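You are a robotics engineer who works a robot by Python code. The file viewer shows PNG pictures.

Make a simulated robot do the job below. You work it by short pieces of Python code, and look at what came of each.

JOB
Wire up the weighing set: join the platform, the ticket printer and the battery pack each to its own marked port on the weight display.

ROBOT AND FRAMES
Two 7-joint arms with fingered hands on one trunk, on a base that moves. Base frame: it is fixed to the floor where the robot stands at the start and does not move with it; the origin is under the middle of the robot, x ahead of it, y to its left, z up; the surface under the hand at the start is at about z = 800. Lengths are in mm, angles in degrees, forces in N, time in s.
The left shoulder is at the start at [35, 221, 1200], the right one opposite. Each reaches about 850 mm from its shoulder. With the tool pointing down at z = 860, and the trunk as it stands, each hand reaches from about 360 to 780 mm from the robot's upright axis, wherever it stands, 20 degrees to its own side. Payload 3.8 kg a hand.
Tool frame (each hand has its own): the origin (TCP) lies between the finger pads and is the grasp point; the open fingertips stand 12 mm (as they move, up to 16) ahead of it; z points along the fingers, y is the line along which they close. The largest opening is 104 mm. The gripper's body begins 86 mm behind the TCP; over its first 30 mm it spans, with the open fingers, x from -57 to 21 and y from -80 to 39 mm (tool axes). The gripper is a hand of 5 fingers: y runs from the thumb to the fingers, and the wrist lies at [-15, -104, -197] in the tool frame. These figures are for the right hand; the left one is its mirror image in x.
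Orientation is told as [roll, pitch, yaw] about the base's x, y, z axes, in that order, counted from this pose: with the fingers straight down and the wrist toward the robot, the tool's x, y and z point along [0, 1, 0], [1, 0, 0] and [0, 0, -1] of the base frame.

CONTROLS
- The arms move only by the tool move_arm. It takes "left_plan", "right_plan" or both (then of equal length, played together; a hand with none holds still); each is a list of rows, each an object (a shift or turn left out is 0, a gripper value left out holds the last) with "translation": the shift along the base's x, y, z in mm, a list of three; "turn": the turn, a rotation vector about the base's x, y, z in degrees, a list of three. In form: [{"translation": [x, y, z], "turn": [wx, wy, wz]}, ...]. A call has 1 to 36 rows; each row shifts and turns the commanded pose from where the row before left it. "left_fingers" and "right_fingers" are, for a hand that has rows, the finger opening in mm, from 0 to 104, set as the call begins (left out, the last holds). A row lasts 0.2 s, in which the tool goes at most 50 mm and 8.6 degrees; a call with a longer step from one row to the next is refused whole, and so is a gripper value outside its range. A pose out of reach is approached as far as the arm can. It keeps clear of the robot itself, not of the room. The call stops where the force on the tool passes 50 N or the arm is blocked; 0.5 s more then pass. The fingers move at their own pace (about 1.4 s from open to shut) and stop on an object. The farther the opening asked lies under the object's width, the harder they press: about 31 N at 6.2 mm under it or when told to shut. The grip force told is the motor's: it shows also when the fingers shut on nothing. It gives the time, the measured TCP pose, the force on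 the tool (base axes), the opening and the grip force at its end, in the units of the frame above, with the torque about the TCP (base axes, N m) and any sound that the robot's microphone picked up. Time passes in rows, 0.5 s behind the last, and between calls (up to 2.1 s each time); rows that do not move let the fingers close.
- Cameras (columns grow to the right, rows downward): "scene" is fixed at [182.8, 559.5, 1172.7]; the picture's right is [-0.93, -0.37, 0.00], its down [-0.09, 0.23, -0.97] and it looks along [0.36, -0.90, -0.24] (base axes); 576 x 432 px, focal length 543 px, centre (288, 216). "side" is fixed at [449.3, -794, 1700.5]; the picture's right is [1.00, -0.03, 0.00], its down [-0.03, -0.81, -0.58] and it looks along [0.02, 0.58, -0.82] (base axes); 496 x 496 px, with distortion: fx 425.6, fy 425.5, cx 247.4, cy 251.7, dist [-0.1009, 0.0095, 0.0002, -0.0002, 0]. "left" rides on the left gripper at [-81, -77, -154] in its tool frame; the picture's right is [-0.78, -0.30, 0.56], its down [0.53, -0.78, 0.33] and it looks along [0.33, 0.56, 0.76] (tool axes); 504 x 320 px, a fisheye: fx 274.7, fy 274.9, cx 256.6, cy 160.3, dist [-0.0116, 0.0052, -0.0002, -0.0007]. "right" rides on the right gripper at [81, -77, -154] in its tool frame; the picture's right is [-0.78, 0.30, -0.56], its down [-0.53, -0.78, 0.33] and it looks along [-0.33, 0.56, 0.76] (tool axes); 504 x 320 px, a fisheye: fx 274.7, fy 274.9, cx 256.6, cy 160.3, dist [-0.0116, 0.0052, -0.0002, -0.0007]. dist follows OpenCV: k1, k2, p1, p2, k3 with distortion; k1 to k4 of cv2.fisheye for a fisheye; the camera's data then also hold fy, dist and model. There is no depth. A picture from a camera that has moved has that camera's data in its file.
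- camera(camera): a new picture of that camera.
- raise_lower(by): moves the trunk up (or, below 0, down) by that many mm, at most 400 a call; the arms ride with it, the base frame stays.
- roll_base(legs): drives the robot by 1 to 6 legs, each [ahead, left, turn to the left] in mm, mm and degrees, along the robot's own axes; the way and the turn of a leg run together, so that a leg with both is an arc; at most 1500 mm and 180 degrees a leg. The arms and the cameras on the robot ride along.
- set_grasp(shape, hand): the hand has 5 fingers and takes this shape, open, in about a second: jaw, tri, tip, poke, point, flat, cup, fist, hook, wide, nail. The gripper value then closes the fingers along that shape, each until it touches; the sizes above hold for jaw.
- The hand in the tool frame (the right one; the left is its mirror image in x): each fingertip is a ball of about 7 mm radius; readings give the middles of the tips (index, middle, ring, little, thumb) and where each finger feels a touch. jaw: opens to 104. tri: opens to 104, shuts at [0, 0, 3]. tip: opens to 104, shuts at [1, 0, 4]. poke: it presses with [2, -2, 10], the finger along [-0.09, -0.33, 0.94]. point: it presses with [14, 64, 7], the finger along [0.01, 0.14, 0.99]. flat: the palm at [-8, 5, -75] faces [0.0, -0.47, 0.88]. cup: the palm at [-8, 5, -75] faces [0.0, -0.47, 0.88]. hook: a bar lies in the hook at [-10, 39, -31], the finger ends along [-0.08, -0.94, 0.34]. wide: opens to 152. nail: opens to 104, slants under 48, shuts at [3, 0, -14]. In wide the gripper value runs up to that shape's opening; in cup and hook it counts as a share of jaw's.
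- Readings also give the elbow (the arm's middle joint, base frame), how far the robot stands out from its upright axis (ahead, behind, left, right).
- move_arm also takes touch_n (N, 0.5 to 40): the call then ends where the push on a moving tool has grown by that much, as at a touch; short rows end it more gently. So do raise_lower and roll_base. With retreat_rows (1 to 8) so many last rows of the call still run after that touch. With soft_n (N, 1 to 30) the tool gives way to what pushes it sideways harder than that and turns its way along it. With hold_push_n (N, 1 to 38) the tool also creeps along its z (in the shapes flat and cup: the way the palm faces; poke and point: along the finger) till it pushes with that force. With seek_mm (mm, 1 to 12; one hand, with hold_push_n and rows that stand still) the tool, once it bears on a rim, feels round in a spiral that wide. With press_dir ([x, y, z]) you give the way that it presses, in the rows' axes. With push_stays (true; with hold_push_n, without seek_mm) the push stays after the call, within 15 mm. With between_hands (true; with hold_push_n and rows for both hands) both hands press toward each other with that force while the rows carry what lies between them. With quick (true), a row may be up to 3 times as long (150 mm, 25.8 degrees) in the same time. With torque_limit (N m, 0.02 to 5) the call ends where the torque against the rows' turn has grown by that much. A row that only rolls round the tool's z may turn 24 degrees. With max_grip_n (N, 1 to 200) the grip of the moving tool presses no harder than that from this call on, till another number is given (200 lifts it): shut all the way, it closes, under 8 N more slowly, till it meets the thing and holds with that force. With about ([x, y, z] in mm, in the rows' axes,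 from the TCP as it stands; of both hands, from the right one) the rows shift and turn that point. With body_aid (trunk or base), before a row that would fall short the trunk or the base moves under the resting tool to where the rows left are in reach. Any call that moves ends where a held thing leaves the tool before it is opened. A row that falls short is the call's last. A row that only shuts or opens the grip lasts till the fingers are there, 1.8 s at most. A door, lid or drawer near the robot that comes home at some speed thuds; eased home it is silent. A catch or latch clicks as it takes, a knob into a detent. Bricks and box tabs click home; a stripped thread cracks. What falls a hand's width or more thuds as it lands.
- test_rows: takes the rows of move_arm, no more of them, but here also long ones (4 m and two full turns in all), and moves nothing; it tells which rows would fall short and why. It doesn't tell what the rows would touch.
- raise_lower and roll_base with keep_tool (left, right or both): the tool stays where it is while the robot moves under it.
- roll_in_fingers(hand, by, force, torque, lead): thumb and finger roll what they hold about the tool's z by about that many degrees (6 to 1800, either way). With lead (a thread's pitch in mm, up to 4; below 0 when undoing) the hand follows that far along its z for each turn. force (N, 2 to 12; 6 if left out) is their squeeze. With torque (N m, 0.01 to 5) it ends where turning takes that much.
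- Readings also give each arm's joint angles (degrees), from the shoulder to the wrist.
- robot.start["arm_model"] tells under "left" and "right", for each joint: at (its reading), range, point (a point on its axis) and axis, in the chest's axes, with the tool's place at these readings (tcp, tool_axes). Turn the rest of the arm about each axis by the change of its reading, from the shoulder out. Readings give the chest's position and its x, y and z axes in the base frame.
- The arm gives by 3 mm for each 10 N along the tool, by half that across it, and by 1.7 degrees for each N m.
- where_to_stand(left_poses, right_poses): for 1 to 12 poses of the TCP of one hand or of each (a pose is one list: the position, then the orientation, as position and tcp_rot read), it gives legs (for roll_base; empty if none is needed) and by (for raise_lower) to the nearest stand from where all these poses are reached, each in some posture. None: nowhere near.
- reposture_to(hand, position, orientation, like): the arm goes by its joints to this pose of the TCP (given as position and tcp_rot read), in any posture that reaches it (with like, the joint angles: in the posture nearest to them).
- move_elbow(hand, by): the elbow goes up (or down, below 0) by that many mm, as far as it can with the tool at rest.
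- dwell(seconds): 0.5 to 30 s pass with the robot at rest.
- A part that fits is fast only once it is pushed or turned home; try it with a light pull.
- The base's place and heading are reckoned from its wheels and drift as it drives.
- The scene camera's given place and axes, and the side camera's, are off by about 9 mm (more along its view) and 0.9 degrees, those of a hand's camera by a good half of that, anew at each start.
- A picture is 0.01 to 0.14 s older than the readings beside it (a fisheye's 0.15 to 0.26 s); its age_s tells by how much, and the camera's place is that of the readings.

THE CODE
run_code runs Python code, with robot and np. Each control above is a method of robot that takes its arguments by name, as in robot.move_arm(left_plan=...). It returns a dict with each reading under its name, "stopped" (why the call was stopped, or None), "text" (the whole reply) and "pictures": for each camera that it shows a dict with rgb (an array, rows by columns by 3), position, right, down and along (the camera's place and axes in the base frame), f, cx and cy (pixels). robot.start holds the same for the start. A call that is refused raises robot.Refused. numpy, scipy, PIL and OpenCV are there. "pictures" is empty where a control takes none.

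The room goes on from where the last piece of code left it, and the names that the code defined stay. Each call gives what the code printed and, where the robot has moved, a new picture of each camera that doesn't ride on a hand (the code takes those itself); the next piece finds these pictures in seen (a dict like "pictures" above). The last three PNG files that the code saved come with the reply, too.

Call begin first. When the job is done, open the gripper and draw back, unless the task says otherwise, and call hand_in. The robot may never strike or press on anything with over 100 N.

Request:
begin()

```text
The code runs in /workdir/runs/start0.
t: 0.0
left_position: [521.3, 16.0, 1193.5]
left_tcp_rot: [0.0, 0.0, 0.0]
left_contact_force: [-0.6, -0.2, 0.4]
left_ft_torque: [-0.01, -0.02, -0.01]
left_grip_width: 103.3
left_grasp_force: 0.1
left_shape: jaw
left_fingertips: [[-6.3, 57.7, 2.7], [11.6, 59.2, 4.3], [28.1, 59.3, 0.1], [43.4, 56.9, -18.7], [-0.5, -59.3, 1.7]]
left_joint angles: [100.9, 21.9, -65.3, 93.9, 61.5, -102.4, 62.5]
left_elbow: [312.6, 304.7, 1240.1]
right_position: [405.8, -438.2, 1219.6]
right_tcp_rot: [0.0, -0.1, 0.0]
right_contact_force: [0.6, -0.8, 0.0]
right_ft_torque: [0.0, -0.02, -0.02]
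right_grip_width: 103.6
right_grasp_force: 0.2
right_shape: jaw
right_fingertips: [[5.4, 58.0, 2.5], [-10.3, 59.1, 4.4], [-28.3, 58.7, -0.5], [-42.2, 57.1, -18.8], [-0.2, -57.8, 1.9]]
right_joint angles: [42.4, 74.1, 12.3, 107.9, 78.2, -106.6, 14.5]
right_elbow: [101.3, -504.2, 1161.1]
trunk travel left (down, up): [-275.0, 181.0]
robot x, y, heading: [1.2, -3.1, -0.2]
stands out: [598.0, 331.0, 378.0, 571.0]
chest position: [-4.2, 0.4, 1203.7]
chest axes: [[0.9961, 0.0, -0.088], [0.0, 1.0, 0.0001], [0.088, -0.0001, 0.9961]]
at 0 s; pictures: scene, side
```

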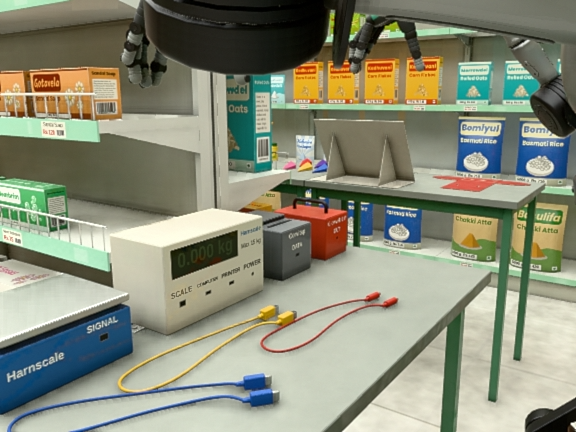

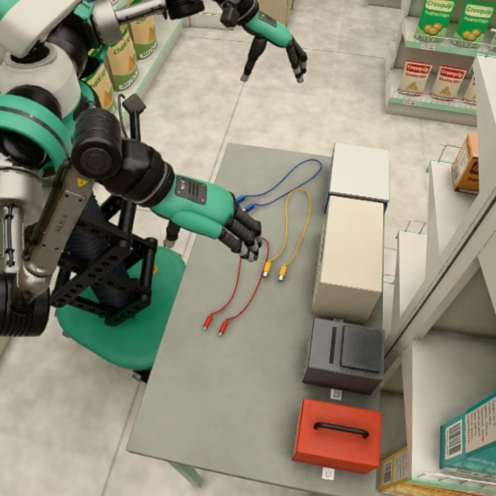

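```python
import cv2, json
from PIL import Image
def save(p,name,scale=2,crop=None):
    im=p['rgb'] if isinstance(p,dict) else p
    if crop: im=im[crop[1]:crop[3],crop[0]:crop[2]]
    im=cv2.resize(im,None,fx=scale,fy=scale,interpolation=cv2.INTER_CUBIC)
    Image.fromarray(im).save(name)
print(robot.start.keys())
print({k:(v if k not in('pictures',) else None) for k,v in robot.start.items() if k!='text'})
for k,p in robot.start['pictures'].items():
    print(k,{a:b for a,b in p.items() if a!='rgb'})
L=robot.camera(camera='left'); R=robot.camera(camera='right')
print(L['text'])
for k,p in L['pictures'].items(): print(k,{a:b for a,b in p.items() if a!='rgb'})
save(L['pictures']['left'],'l.png'); save(R['pictures']['right'],'r.png')
save(robot.start['pictures']['scene'],'s.png',3,(0,180,420,432))
```

```text
dict_keys(['stopped', 'text', 't', 'left_position', 'left_tcp_rot', 'left_contact_force', 'left_ft_torque', 'left_grip_width', 'left_grasp_force', 'left_shape', 'left_fingertips', 'left_joint angles', 'left_elbow', 'right_position', 'right_tcp_rot', 'right_contact_force', 'right_ft_torque', 'right_grip_width', 'right_grasp_force', 'right_shape', 'right_fingertips', 'right_joint angles', 'right_elbow', 'trunk travel left (down, up)', 'robot x, y, heading', 'stands out', 'chest position', 'chest axes', 'pictures', 'arm_model'])
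{'stopped': None, 't': 0.0, 'left_position': [521.3, 16.0, 1193.5], 'left_tcp_rot': [0.0, 0.0, 0.0], 'left_contact_force': [-0.6, -0.2, 0.4], 'left_ft_torque': [-0.01, -0.02, -0.01], 'left_grip_width': 103.3, 'left_grasp_force': 0.1, 'left_shape': 'jaw', 'left_fingertips': [[-6.3, 57.7, 2.7], [11.6, 59.2, 4.3], [28.1, 59.3, 0.1], [43.4, 56.9, -18.7], [-0.5, -59.3, 1.7]], 'left_joint angles': [100.9, 21.9, -65.3, 93.9, 61.5, -102.4, 62.5], 'left_elbow': [312.6, 304.7, 1240.1], 'right_position': [405.8, -438.2, 1219.6], 'right_tcp_rot': [0.0, -0.1, 0.0], 'right_contact_force': [0.6, -0.8, 0.0], 'right_ft_torque': [0.0, -0.02, -0.02], 'right_grip_width': 103.6, 'right_grasp_force': 0.2, 'right_shape': 'jaw', 'right_fingertips': [[5.4, 58.0, 2.5], [-10.3, 59.1, 4.4], [-28.3, 58.7, -0.5], [-42.2, 57.1, -18.8], [-0.2, -57.8, 1.9]], 'right_joint angles': [42.4, 74.1, 12.3, 107.9, 78.2, -106.6, 14.5], 'right_elbow': [101.3, -504.2, 1161.1], 'trunk travel left (down, up)': [-275.0, 181.0], 'robot x, y, heading': [1.2, -3.1, -0.2], 'stands out': [598.0, 331.0, 378.0, 571.0], 'chest position': [-4.2, 0.4, 1203.7], 'chest axes': [[0.9961, 0.0, -0.088], [0.0, 1.0, 0.0001], [0.088, -0.0001, 0.9961]], 'pictures': None, 'arm_model': {'left': {'at': [100.93, 21.9, -65.29, 93.9, 61.53, -102.44, 62.53], 'range': [[-66.0, 170.0], [-23.0, 147.0], [-147.0, 147.0], [2.0, 144.0], [-164.0, 164.0], [-115.0, 115.0], [-172.0, 172.0]], 'point': [[39.7, 152.2, 0.2], [39.7, 221.2, 0.2], [119.5, 253.9, 15.6], [313.2, 305.2, 65.7], [360.6, 223.6, 120.3], [403.2, 30.4, 223.3], [440.0, 30.4, 182.5]], 'axis': [[0.0, -1.0, 0.0001], [-0.1898, 0.0001, 0.9818], [-0.911, -0.373, -0.1761], [0.3255, -0.388, -0.8622], [-0.1907, 0.8662, -0.4618], [-0.6589, -0.4617, -0.5939], [-0.6695, 0.0, 0.7428]], 'slides': [False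, False, False, False, False, False, False], 'tcp': [524.5, 15.4, 36.0], 'tool_axes': [[-0.0004, 1.0, -0.0003], [0.9961, 0.0004, 0.0877], [0.0877, -0.0003, -0.9961]]}, 'right': {'at': [42.45, 74.07, 12.33, 107.89, 78.2, -106.65, 14.48], 'range': [[-66.0, 170.0], [-23.0, 147.0], [-147.0, 147.0], [2.0, 144.0], [-164.0, 164.0], [-115.0, 115.0], [-172.0, 172.0]], 'point': [[39.7, -152.0, 0.3], [39.7, -221.0, 0.3], [55.9, -305.2, -17.5], [111.0, -503.5, -34.9], [173.7, -506.0, 54.3], [284.6, -452.5, 240.3], [321.4, -452.5, 199.5]], 'axis': [[0.0, -1.0, 0.0001], [-0.7378, -0.0001, -0.675], [0.1853, -0.9616, -0.2024], [-0.7917, -0.2681, 0.549], [0.4971, 0.2397, 0.8339], [0.1858, -0.9682, 0.1676], [0.6696, 0.0, -0.7427]], 'slides': [False, False, False, False, False, False, False], 'tcp': [405.9, -437.5, 53.0], 'tool_axes': [[-0.0002, 1.0, -0.0002], [0.9961, 0.0002, 0.0878], [0.0878, -0.0002, -0.9961]]}}}
scene {'position': array([ 182.8,  559.5, 1172.7]), 'right': array([-0.929 , -0.3701,  0.    ]), 'down': array([-0.0901,  0.2262, -0.9699]), 'along': array([ 0.359 , -0.901 , -0.2435]), 'f': 543.3, 'cx': 288.0, 'cy': 216.0, 'age_s': 0.045}
right {'position': array([ 327.4, -356.5, 1374.7]), 'right': array([ 0.2962, -0.7773,  0.5551]), 'down': array([-0.7765, -0.5343, -0.334 ]), 'along': array([ 0.5562, -0.332 , -0.7618]), 'f': 274.7, 'cx': 256.6, 'cy': 160.3, 'fy': 274.9, 'dist': array([-0.0116,  0.0052, -0.0002, -0.0007]), 'model': 'fisheye', 'age_s': 0.245}
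left {'position': array([ 443.1,  -64.8, 1347.2]), 'right': array([-0.2954, -0.7766, -0.5565]), 'down': array([-0.7776,  0.5337, -0.3323]), 'along': array([ 0.5551,  0.3346, -0.7615]), 'f': 274.7, 'cx': 256.6, 'cy': 160.3, 'fy': 274.9, 'dist': array([-0.0116,  0.0052, -0.0002, -0.0007]), 'model': 'fisheye', 'age_s': 0.241}
side {'position': array([ 449.3, -794. , 1700.5]), 'right': array([ 0.9995, -0.0329,  0.    ]), 'down': array([-0.0268, -0.815 , -0.5788]), 'along': array([ 0.019 ,  0.5785, -0.8155]), 'f': 425.6, 'cx': 247.4, 'cy': 251.7, 'fy': 425.5, 'dist': array([-0.1009,  0.0095,  0.0002, -0.0002,  0.    ]), 'model': 'radial', 'age_s': 0.092}
taken
left {'position': array([ 443.1,  -64.8, 1347.2]), 'right': array([-0.2954, -0.7766, -0.5565]), 'down': array([-0.7776,  0.5337, -0.3323]), 'along': array([ 0.5551,  0.3346, -0.7615]), 'f': 274.7, 'cx': 256.6, 'cy': 160.3, 'fy': 274.9, 'dist': array([-0.0116,  0.0052, -0.0002, -0.0007]), 'model': 'fisheye', 'age_s': 0.241}
at 0 s; pictures: l.png, r.png, s.png
```

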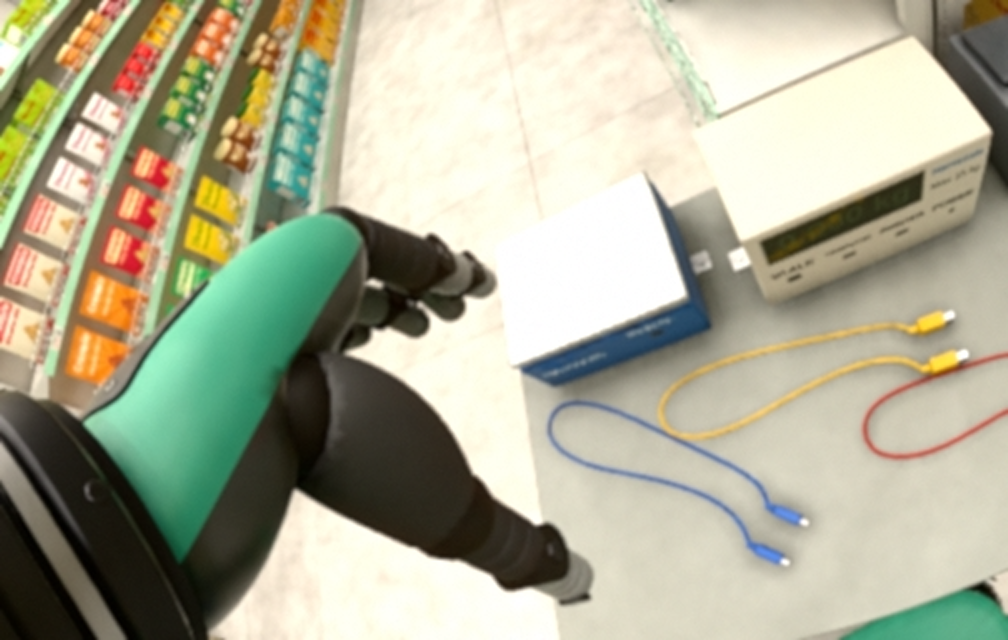

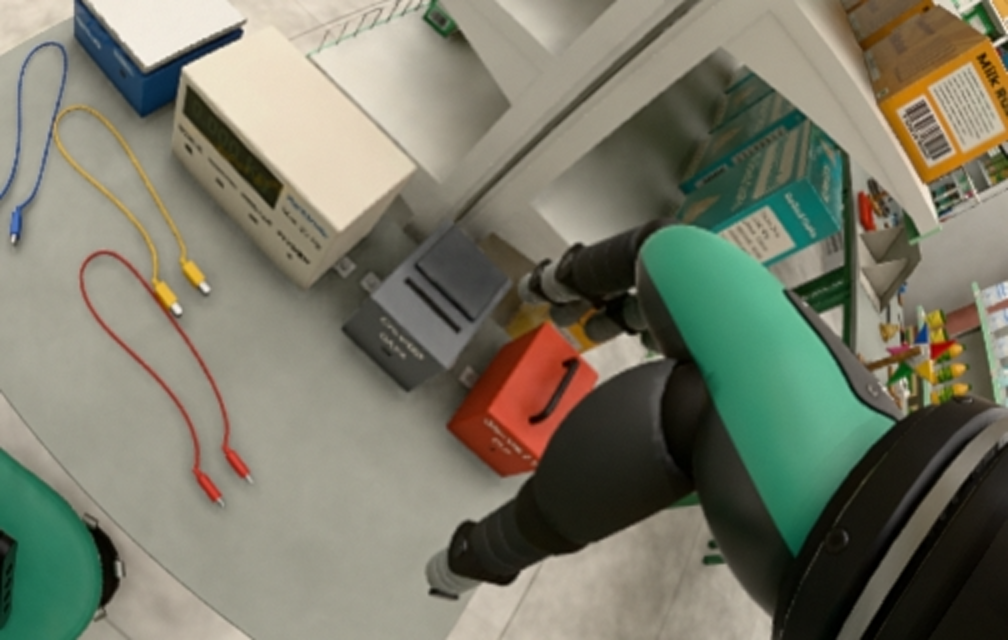

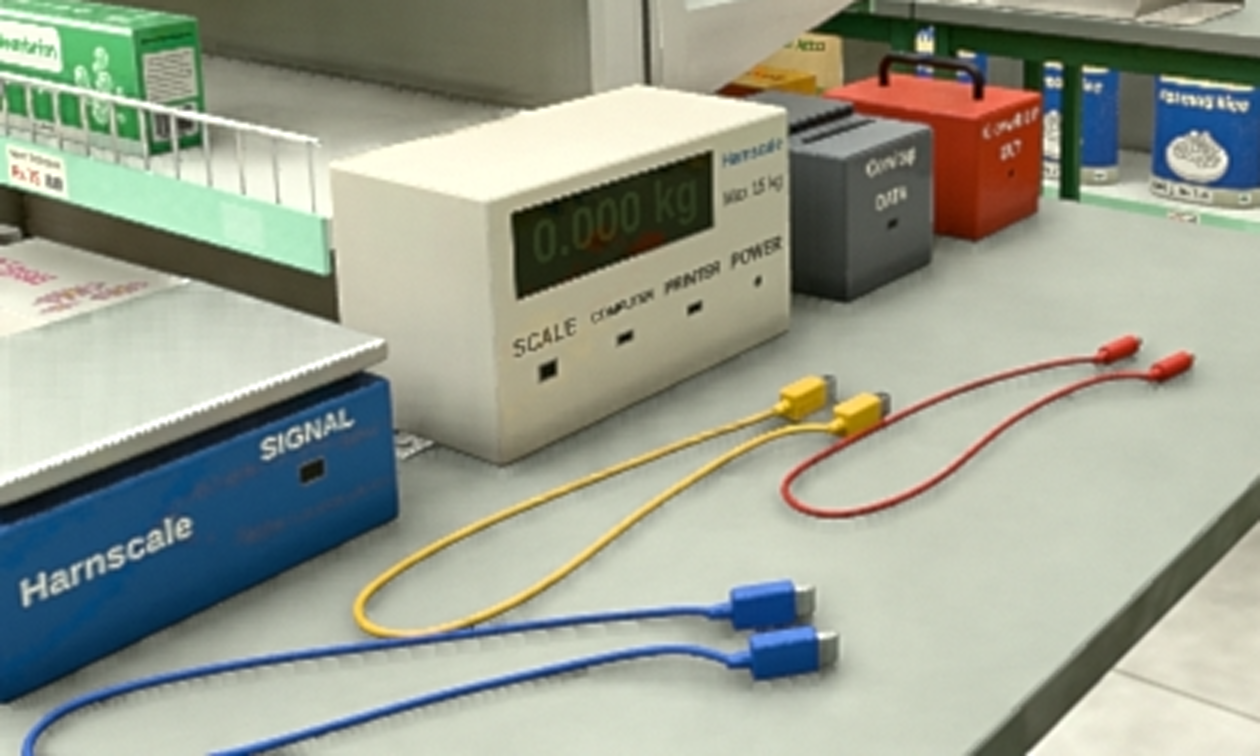

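```python
from scipy.spatial.transform import Rotation as Rot
from scipy.optimize import least_squares
def camR(p):
    M=np.array([p['right'],p['down'],p['along']],float).T
    U,_,V=np.linalg.svd(M); return U@V
def Kmat(p): return np.array([[p['f'],0,p['cx']],[0,p.get('fy',p['f']),p['cy']],[0,0,1.]])
def ray(p,uv):
    uv=np.array(uv,float).reshape(1,1,2); m=p.get('model')
    if m=='fisheye': n=cv2.fisheye.undistortPoints(uv,Kmat(p),np.array(p['dist'],float))[0,0]
    elif m=='radial': n=cv2.undistortPoints(uv,Kmat(p),np.array(p['dist'],float))[0,0]
    else: n=(uv[0,0]-[p['cx'],p['cy']])/p['f']
    d=camR(p)@np.array([n[0],n[1],1.]); return np.array(p['position'],float),d/np.linalg.norm(d)
def proj(p,X):
    X=np.atleast_2d(np.array(X,float)); c=(X-p['position'])@camR(p); m=p.get('model')
    if m=='fisheye':
        r=np.hypot(c[:,0],c[:,1]); th=np.arctan2(r,c[:,2]); k=p['dist']
        td=th*(1+k[0]*th**2+k[1]*th**4+k[2]*th**6+k[3]*th**8)
        n=c[:,:2]*(td/np.maximum(r,1e-9))[:,None]
    else:
        n=c[:,:2]/c[:,2:]
        if m=='radial':
            k=p['dist']; r2=(n**2).sum(1); n=n*(1+k[0]*r2+k[1]*r2**2)[:,None]
    return (n*[p['f'],p.get('fy',p['f'])]+[p['cx'],p['cy']]).squeeze()
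def onplane(p,uv,val,ax=2):
    o,d=ray(p,uv); return o+d*(val-o[ax])/d[ax]
def tri(obs):
    A=np.zeros((3,3));b=np.zeros(3)
    for p,uv in obs:
        o,d=ray(p,uv); M=np.eye(3)-np.outer(d,d); A+=M;b+=M@o
    X=np.linalg.solve(A,b)
    return X,[np.round(proj(p,X)-uv,1) for p,uv in obs]
np.set_printoptions(precision=2,suppress=True,linewidth=150)
S0=robot.start['pictures']['scene'];D0=robot.start['pictures']['side'];L0=L['pictures']['left'];R0=R['pictures']['right']
def s3(x,y): return ((x+.5)/3-.5,(y+.5)/3-.5+180)
def h(x,y): return (x/2-.25,y/2-.25)
print('scale',tri([(S0,s3(548,370)),(L0,h(795,279)),(R0,h(188,149))]))
print('comp',tri([(S0,s3(625,338)),(L0,h(850,256)),(R0,h(220,183))]))
print('printer',tri([(S0,s3(695,308)),(L0,h(902,232)),(R0,h(252,218))]))
print('power',tri([(S0,s3(758,281)),(L0,h(951,210))]))
print('signal',tri([(S0,s3(312,470)),(R0,h(123,72))]))
print('data',tri([(S0,s3(893,224)),(R0,h(387,352))]))
print('dc',tri([(S0,s3(1011,173)),(R0,h(493,450))]))
print('y1',tri([(S0,s3(803,398)),(L0,h(932,321)),(R0,h(193,274)),(D0,(283,270))]))
print('y2',tri([(S0,s3(857,414)),(L0,h(945,361)),(R0,h(165,295)),(D0,(267,267))]))
print('b1',tri([(S0,s3(762,604)),(L0,h(787,515))]))
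print('b2',tri([(S0,s3(783,652)),(L0,h(767,554))]))
print('r1',tri([(S0,s3(1120,349)),(R0,h(237,464)),(D0,(224,326))]))
print('r2',tri([(S0,s3(1172,366)),(R0,h(208,486)),(D0,(208,321))]))
save(D0,'d.png',3,(110,130,420,496))
save(S0,'s.png',8,(225,290,420,420))
```

```text
scale (array([ 660.34, -139.73,  825.78]), [array([-7.7, -4. ]), array([2.5, 3.1]), array([-0.3,  2.8])])
comp (array([ 647.78, -200.25,  823.96]), [array([-7.5, -4.1]), array([2. , 3.4]), array([-0.1,  3.4])])
printer (array([ 634.19, -259.18,  824.28]), [array([-7.5, -4.5]), array([1.5, 4.6]), array([0.6, 3.8])])
power (array([ 625.57, -335.03,  809.76]), [array([-5.7, -0.7]), array([4.3, 2.8])])
signal (array([690.39,   6.74, 828.31]), [array([-5.5, -4.3]), array([-1.4,  3.7])])
data (array([ 583.53, -468.06,  817.36]), [array([-5.5, -2.6]), array([-2. ,  5.4])])
dc (array([ 547.91, -637.53,  811.58]), [array([-5.2, -1.8]), array([-1.6,  5.1])])
y1 (array([ 551.47, -229.78,  797.97]), [array([-8.6, -8.2]), array([-1.6,  5.3]), array([-1.8,  0.9]), array([-2.2,  5.6])])
y2 (array([ 512.41, -218.15,  798.03]), [array([-8.3, -7.5]), array([-2. ,  4.8]), array([-1.8,  1.2]), array([-2.1,  5.1])])
b1 (array([469.19, -18.36, 787.18]), [array([-5.2, -0.4]), array([2.5, 2.1])])
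b2 (array([443.55,  15.33, 789.29]), [array([-5.4, -0.3]), array([2.4, 2.2])])
r1 (array([ 400.21, -371.18,  789.46]), [array([-8.3, -3.8]), array([-5.2,  0.8]), array([-3.7,  4.8])])
r2 (array([ 363.93, -355.55,  788.8 ]), [array([-8.1, -3.3]), array([-5. ,  1.2]), array([-3.1,  4.2])])
at 0 s; pictures: d.png, s.png
```

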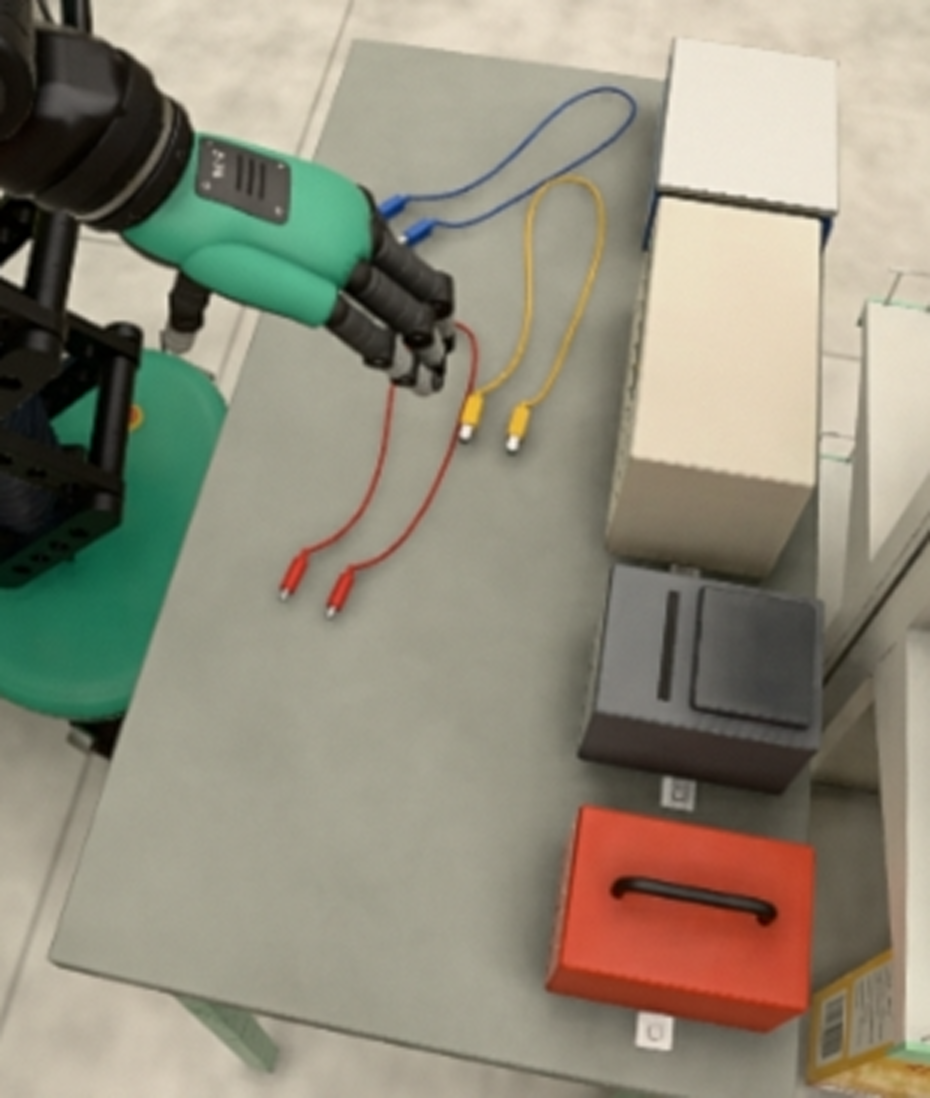

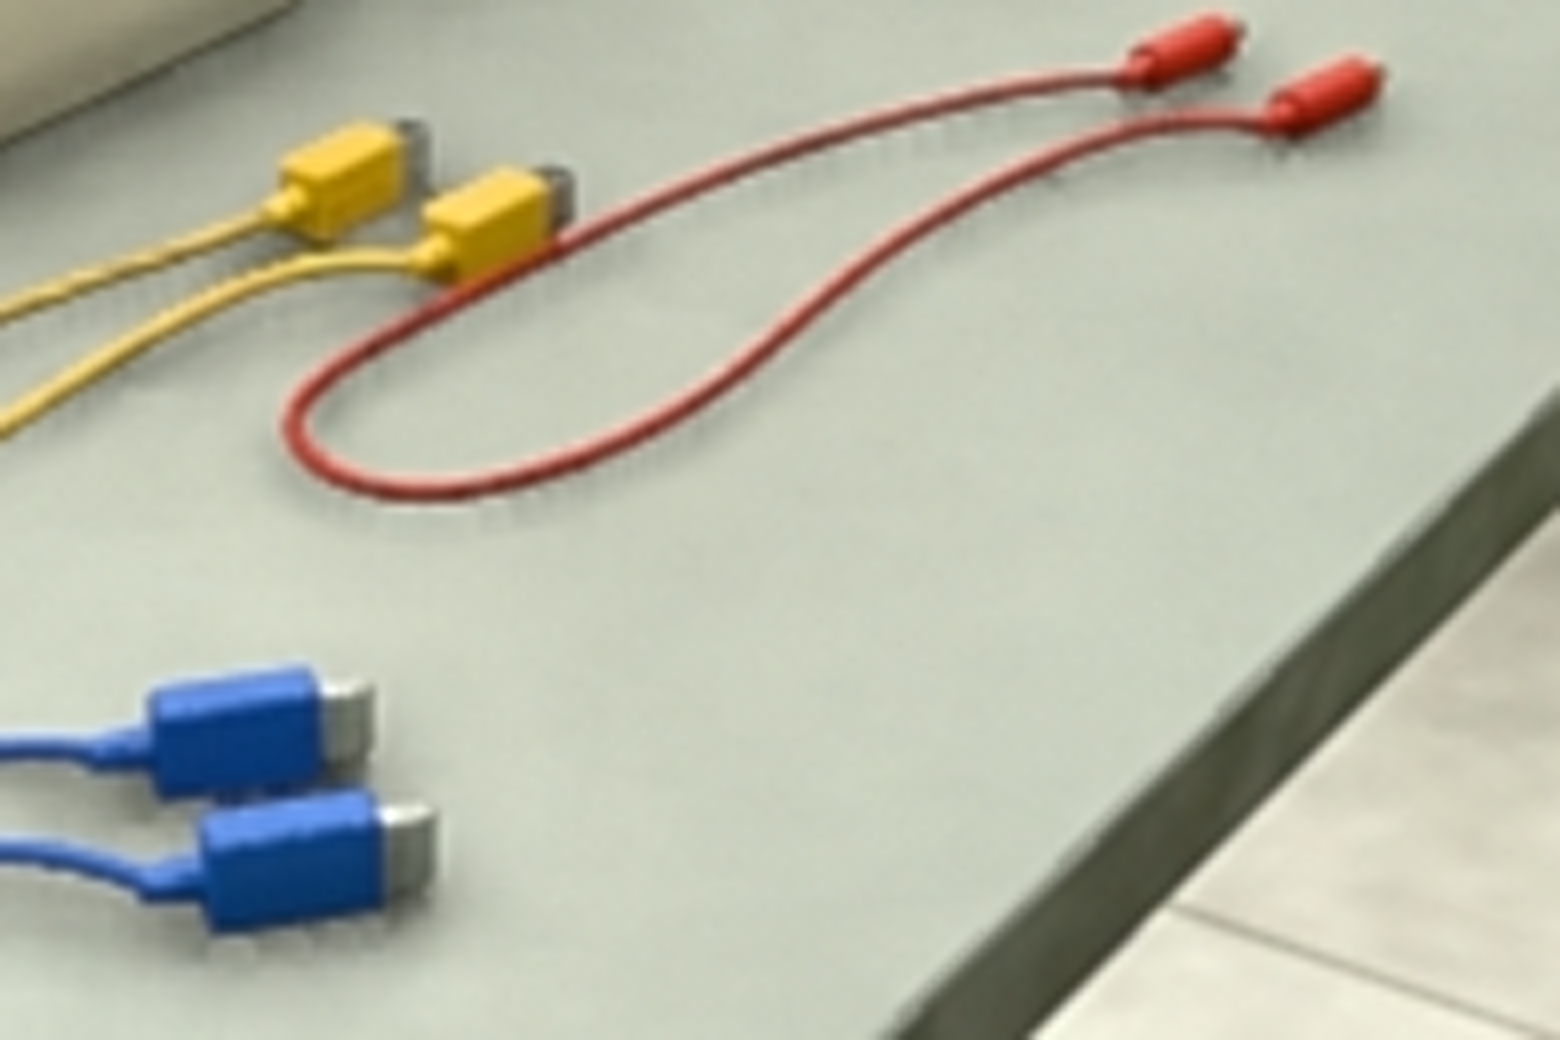

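```python
RB=np.array([[0,1,0],[1,0,0],[0,0,-1.]]).T
def rpy2R(r): return Rot.from_euler('xyz',r,degrees=True).as_matrix()@RB
def R2rpy(R): return Rot.from_matrix(R@RB.T).as_euler('xyz',degrees=True)
ST={k:v for k,v in robot.start.items()}
def upd(r):
    for k,v in r.items():
        if k not in('pictures',): ST[k]=v
    return r
def pose(hd): return np.array(ST[hd+'_position'],float),rpy2R(ST[hd+'_tcp_rot'])
def mkrows(p0,R0,p1,R1,step=35,ang=7,n=None):
    d=np.array(p1,float)-p0; w=Rot.from_matrix(R1@R0.T).as_rotvec(degrees=True)
    if n is None: n=max(1,int(np.ceil(max(np.linalg.norm(d)/step,np.linalg.norm(w)/ang))))
    return [{'translation':list(d/n),'turn':list(w/n)} for _ in range(n)]
def asR(o): 
    o=np.array(o,float); return o if o.shape==(3,3) else rpy2R(o)
def brief(hd,r=None):
    r=r or ST
    print(hd,'t',r.get('t'),'stop',r.get('stopped'),'p',r[hd+'_position'],'rot',r[hd+'_tcp_rot'],'F',r[hd+'_contact_force'],'T',r[hd+'_ft_torque'],'w',r[hd+'_grip_width'],'g',r[hd+'_grasp_force'],'q',r[hd+'_joint angles'],'el',r[hd+'_elbow'])
def goto(hd,p=None,o=None,step=35,ang=7,fingers=None,quiet=False,**kw):
    p0,R0_=pose(hd)
    p1=p0 if p is None else p; R1=R0_ if o is None else asR(o)
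    rows=mkrows(p0,R0_,p1,R1,step,ang)
    if fingers is not None: kw[hd+'_fingers']=fingers
    while rows:
        r=upd(robot.move_arm(**{hd+'_plan':rows[:36]},**kw)); rows=rows[36:]
        if r['stopped']: break
    if not quiet: brief(hd)
    return r
def test(hd,wps):
    p0,R0_=pose(hd); rows=[]
    for p,o in wps:
        rows+=mkrows(p0,R0_,p,asR(o),n=1); p0,R0_=np.array(p,float),asR(o)
    r=robot.test_rows(**{hd+'_plan':rows}); print(r['text']); return r
VIEWS=[]
def cam(hd,wait=0):
    if wait: upd(robot.dwell(seconds=wait))
    r=robot.camera(camera=hd); p=r['pictures'][hd]
    if hd in('left','right'):
        p['tcp'],p['R']=pose(hd); p['hand']=hd
    p['id']=len(VIEWS); VIEWS.append(p); return p
test('left',[([470,60,1000],[0,0,0]),([470,60,880],[0,0,0])])
test('right',[([540,-330,1050],[0,-15,0]),([540,-330,890],[0,-20,0])])
```

```text
every row is in reach
left fingertips at the last pose, as now bent (base frame): [[528.0, 53.0, 877.0], [529.0, 70.0, 876.0], [530.0, 87.0, 880.0], [527.0, 102.0, 899.0], [411.0, 59.0, 878.0]]
every row is in reach
right fingertips at the last pose, as now bent (base frame): [[595.0, -323.0, 908.0], [596.0, -340.0, 907.0], [594.0, -357.0, 911.0], [586.0, -372.0, 928.0], [484.0, -329.0, 869.0]]
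at 0 s; pictures: scene, side
```

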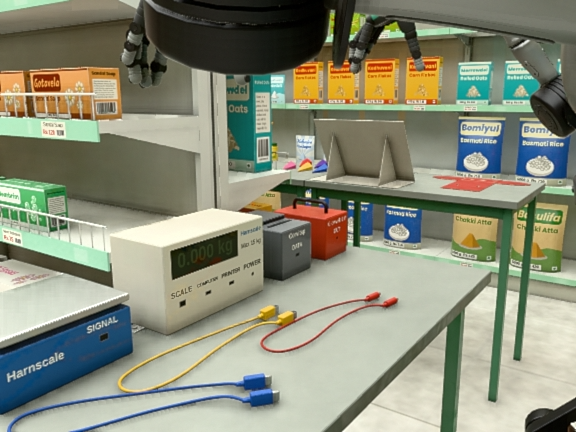

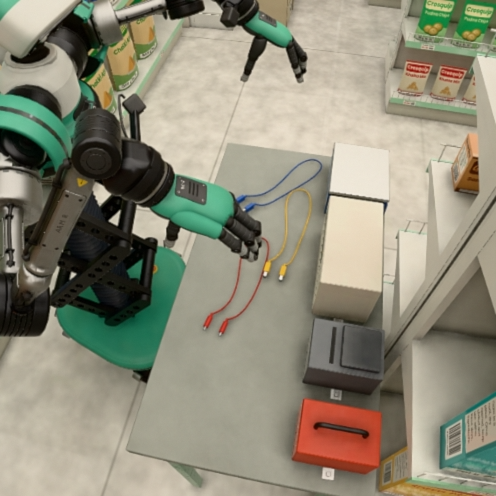

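```python
goto('left',[470,80,1020],[0,0,0]); a=cam('left',0.5)
goto('left',[470,80,900],[0,0,0]); b=cam('left',0.5)
goto('right',[500,-330,1050],[0,-10,0]); c=cam('right',0.5)
goto('right',[520,-330,900],[0,-20,0]); d=cam('right',0.5)
save(b,'a.png',3);save(c,'b.png',3);save(d,'c.png',3)
```

```text
left t 1.9 stop None p [471.4, 78.7, 1018.7] rot [0.0, 0.0, 0.0] F [0.3, 0.1, -0.3] T [0.0, 0.01, 0.0] w 103.3 g 0.1 q [80.8, 43.0, -72.4, 121.7, 49.3, -91.7, 72.2] el [265.0, 400.5, 1148.3]
left t 4.2 stop None p [469.0, 79.2, 900.6] rot [0.0, 0.0, 0.0] F [0.1, 0.1, 0.2] T [0.02, -0.05, 0.0] w 103.5 g 0.1 q [69.6, 43.6, -81.6, 118.7, 33.8, -80.7, 76.6] el [246.9, 400.6, 1107.5]
right t 6.7 stop None p [500.2, -327.0, 1052.3] rot [0.0, -9.7, -0.2] F [-0.5, 0.2, 0.1] T [-0.04, 0.04, 0.04] w 103.4 g 0.1 q [22.7, 58.4, 0.4, 122.5, 49.2, -81.0, 27.5] el [111.1, -469.7, 1062.7]
right t 8.8 stop None p [519.7, -332.9, 896.4] rot [-0.2, -19.8, 0.0] F [-0.2, 0.2, -0.2] T [0.0, 0.0, -0.01] w 103.4 g 0.1 q [-1.7, 46.8, 0.6, 117.1, 26.0, -48.9, 25.5] el [39.8, -434.6, 997.1]
at 9 s; pictures: scene, side, a.png, b.png, c.png
```

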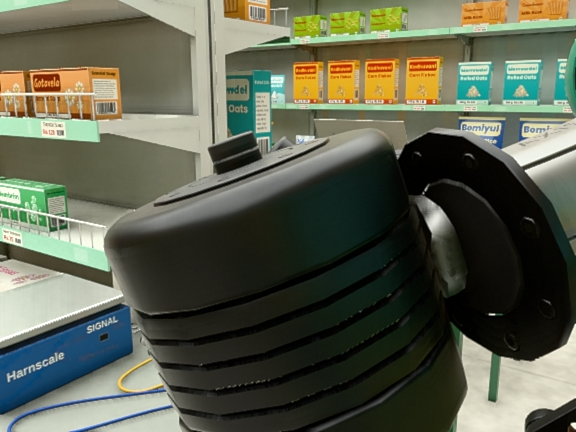

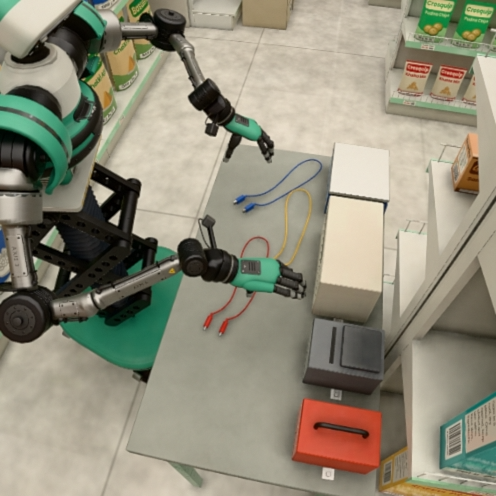

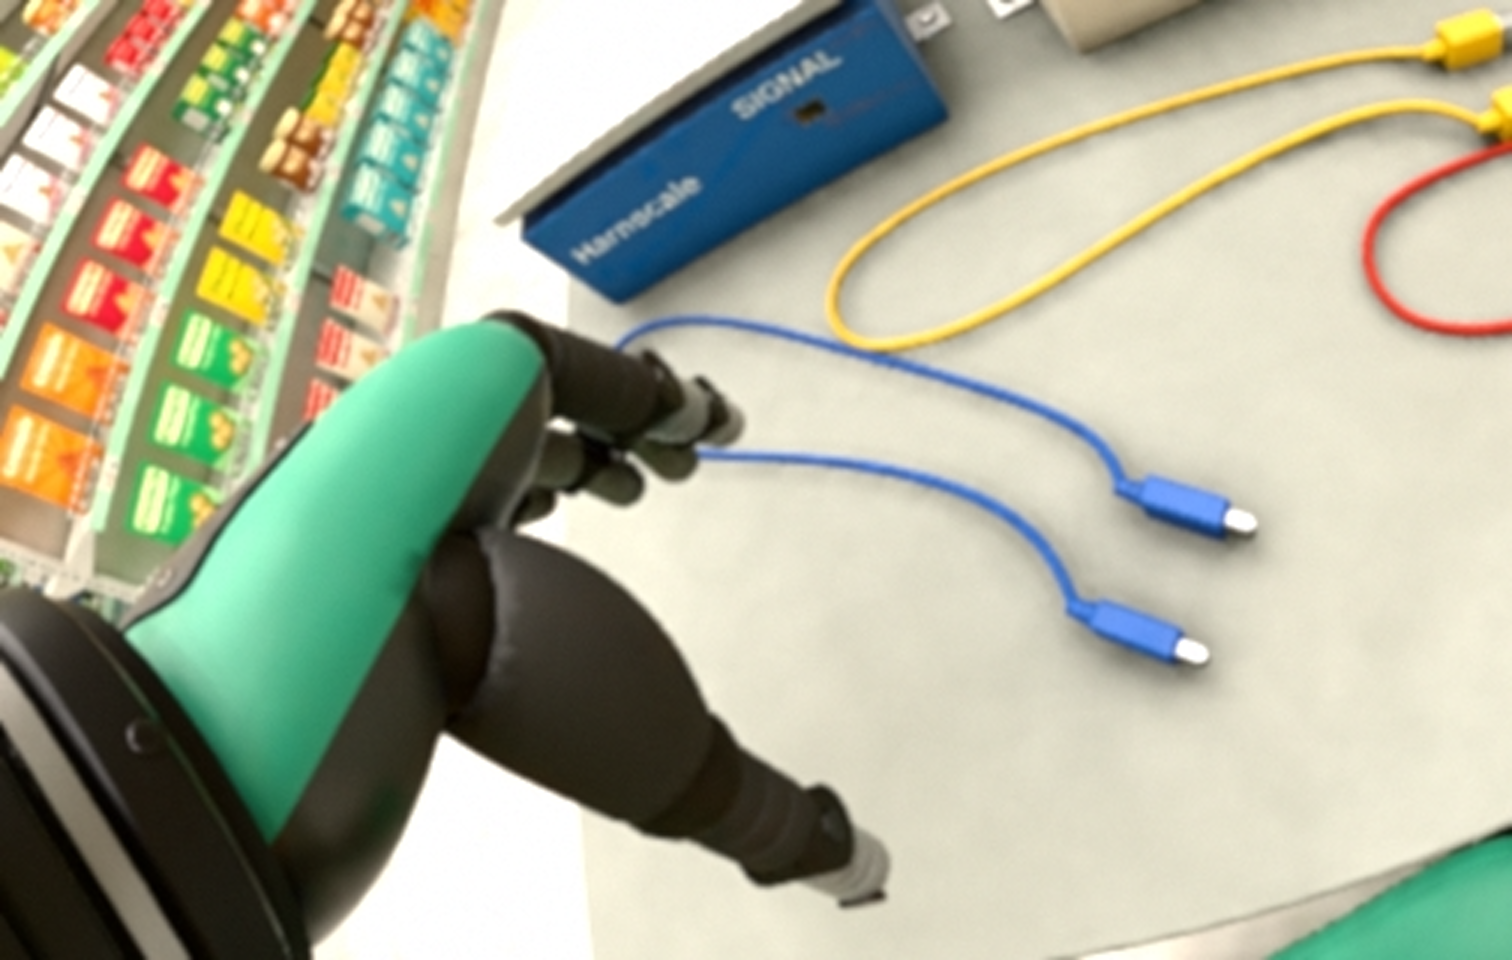

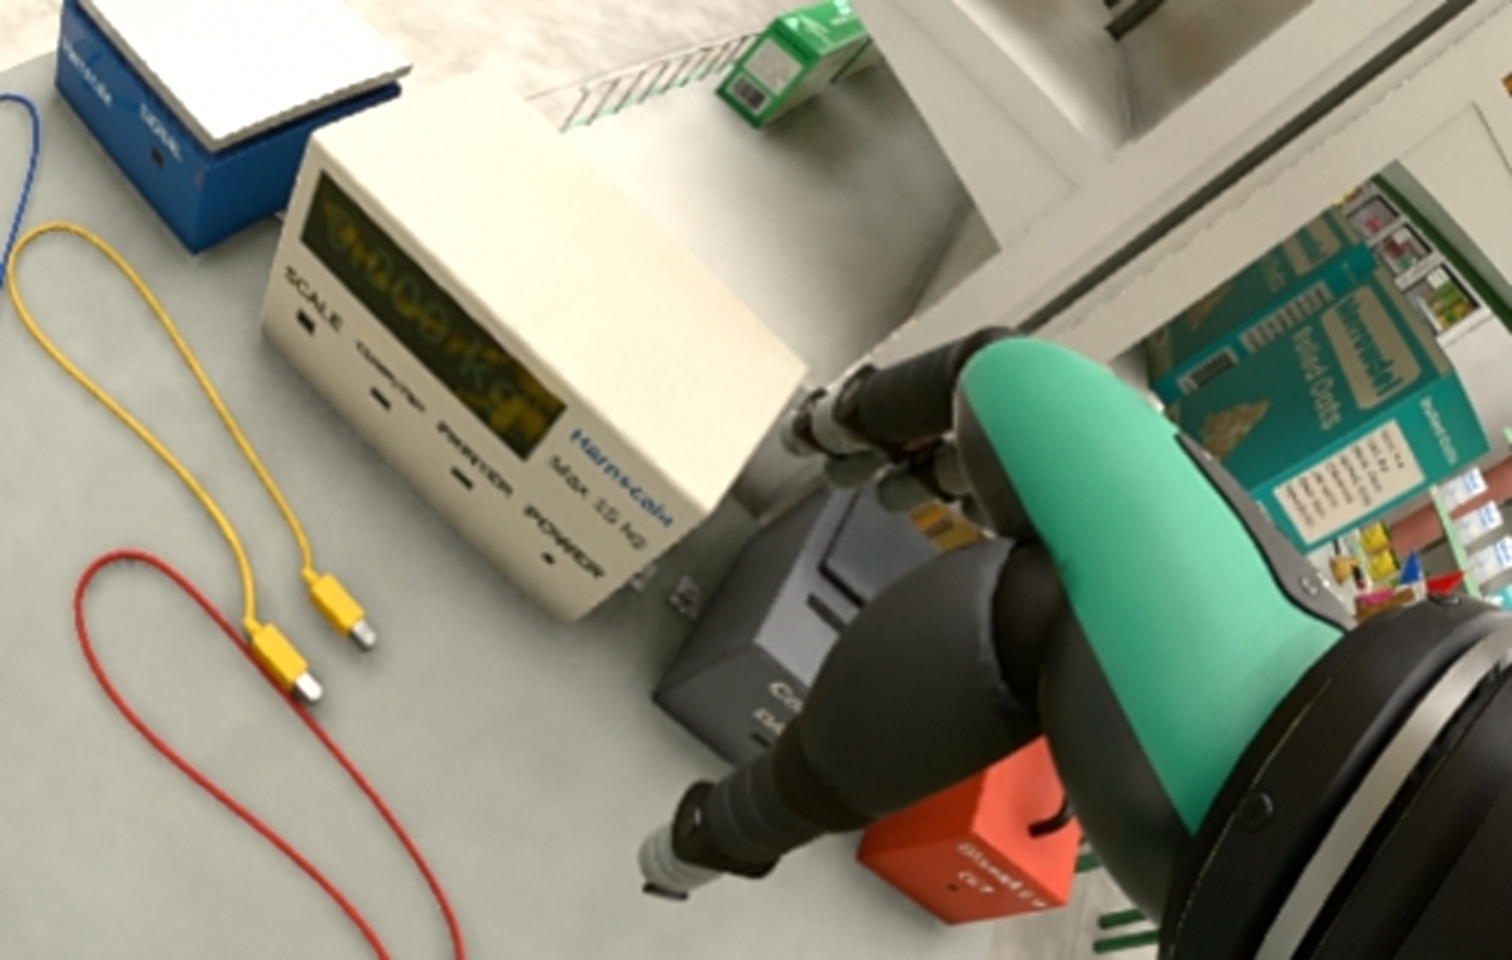

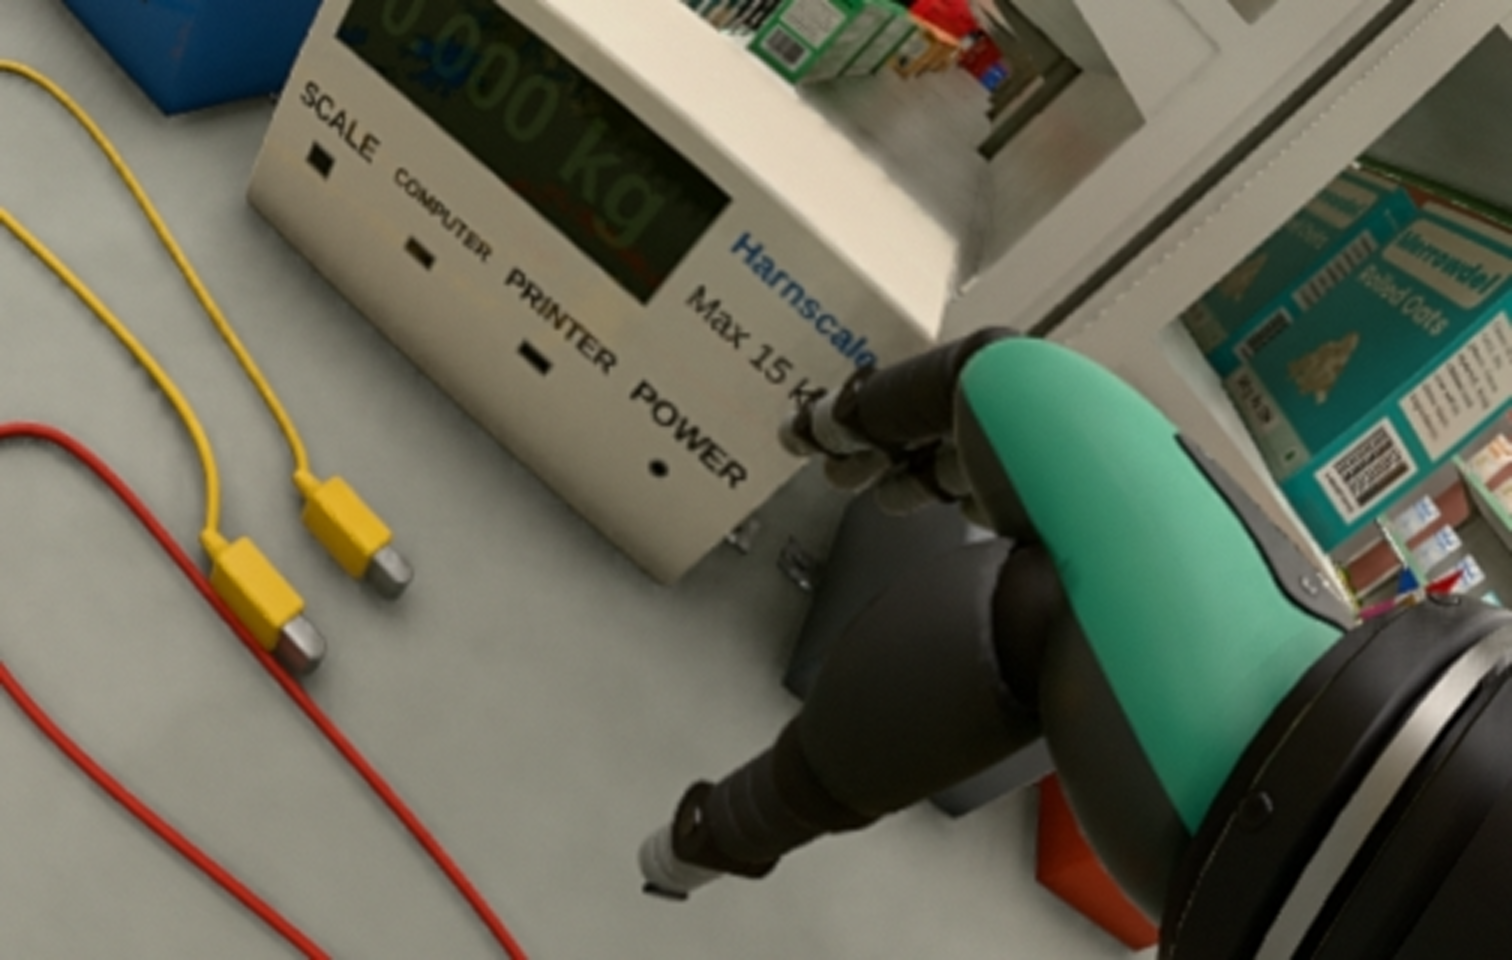

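```python
def hold(hd,n=1,fingers=None,**kw):
    if fingers is not None: kw[hd+'_fingers']=fingers
    return upd(robot.move_arm(**{hd+'_plan':[{'translation':[0,0,0]}]*n},**kw))
ims=[]
for sh in ['tri','tip','nail']:
    upd(robot.set_grasp(shape=sh,hand='left')); print(sh,ST['left_grip_width'],ST['left_fingertips'])
    for w in (40,18):
        r=hold('left',1,w); r=hold('left',2); print('  ',w,ST['left_grip_width'],ST['left_fingertips'])
        ims.append(cam('left')['rgb'])
print(r['text'])
save(np.vstack([np.hstack(ims[i:i+2]) for i in (0,2,4)]),'a.png',1.5)
```

```text
tri 102.1 [[-9.2, 57.9, 3.8], [9.4, 59.8, 3.5], [24.8, -8.3, -49.8], [36.9, -8.4, -55.3], [-0.5, -59.3, 1.7]]
   40 38.7 [[-9.4, 26.4, 4.0], [9.2, 26.9, 4.0], [25.1, -7.6, -55.1], [36.5, -7.5, -62.0], [-0.1, -27.6, 2.9]]
   18 16.9 [[-9.0, 15.1, 3.8], [9.7, 15.3, 3.5], [24.7, -7.6, -55.1], [36.1, -8.6, -61.0], [-0.2, -17.0, 3.3]]
tip 99.2 [[-0.8, 58.2, 3.1], [9.5, -5.6, -42.5], [24.7, -7.6, -55.1], [36.1, -8.6, -61.0], [0.0, -58.9, 2.4]]
   40 41.3 [[0.4, 26.9, 3.0], [9.7, -3.7, -46.8], [24.7, -7.6, -55.1], [36.4, -7.6, -61.5], [-0.3, -28.0, 3.1]]
   18 17.2 [[-0.9, 15.4, 4.7], [9.7, -3.7, -46.8], [24.7, -7.6, -55.1], [35.8, -7.8, -62.2], [-0.9, -17.1, 3.1]]
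nail 96.9 [[0.1, 56.5, 3.5], [9.7, -3.7, -46.8], [24.7, -7.6, -55.1], [35.8, -7.8, -62.2], [-0.2, -58.4, 1.9]]
   40 39.8 [[-2.1, 27.1, -12.9], [9.4, -3.6, -47.0], [24.9, -7.4, -55.1], [36.5, -8.6, -62.0], [-0.7, -28.4, -15.0]]
   18 18.0 [[-3.3, 16.2, -14.6], [9.4, -3.6, -47.0], [24.9, -7.4, -55.1], [37.3, -8.5, -61.6], [-1.3, -17.1, -15.0]]
t: 24.7
left_position: [469.2, 79.2, 900.7]
left_tcp_rot: [0.0, 0.0, 0.0]
left_contact_force: [-0.2, 0.0, 0.7]
left_mean force: [0.51, 0.19, 0.02]
left_ft_torque: [0.0, 0.02, -0.02]
left_grip_width: 18.0
left_grasp_force: 0.0
left_shape: nail
left_fingertips: [[-3.3, 16.2, -14.6], [9.4, -3.6, -47.0], [24.9, -7.4, -55.1], [37.3, -8.5, -61.6], [-1.3, -17.1, -15.0]]
left_joint angles: [71.0, 43.7, -82.7, 118.8, 34.4, -80.4, 77.2]
left_elbow: [248.7, 402.0, 1109.2]
right_position: [519.9, -332.9, 896.6]
right_tcp_rot: [-0.2, -19.8, 0.0]
right_contact_force: [0.3, -0.6, -0.6]
right_mean force: [0.01, 0.2, -0.01]
right_ft_torque: [0.0, 0.0, 0.03]
right_grip_width: 103.4
right_grasp_force: 0.1
right_shape: jaw
right_fingertips: [[5.4, 58.0, 2.5], [-10.3, 59.1, 4.4], [-28.3, 58.7, -0.5], [-42.2, 57.1, -18.8], [-0.2, -57.8, 1.9]]
right_joint angles: [-1.7, 46.8, 0.6, 117.1, 26.1, -49.0, 25.5]
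right_elbow: [39.8, -434.6, 997.1]
left joints allow a turn about the tool's z of: [230.0, -100.0]
trunk travel left (down, up): [-275.0, 181.0]
robot x, y, heading: [1.2, -3.1, -0.2]
stands out: [588.0, 331.0, 464.0, 511.0]
chest position: [-4.1, -0.3, 1202.6]
chest axes: [[0.9961, 0.0, -0.0885], [0.0, 1.0, 0.0], [0.0885, 0.0, 0.9961]]
at 25 s; pictures: scene, side, a.png
```

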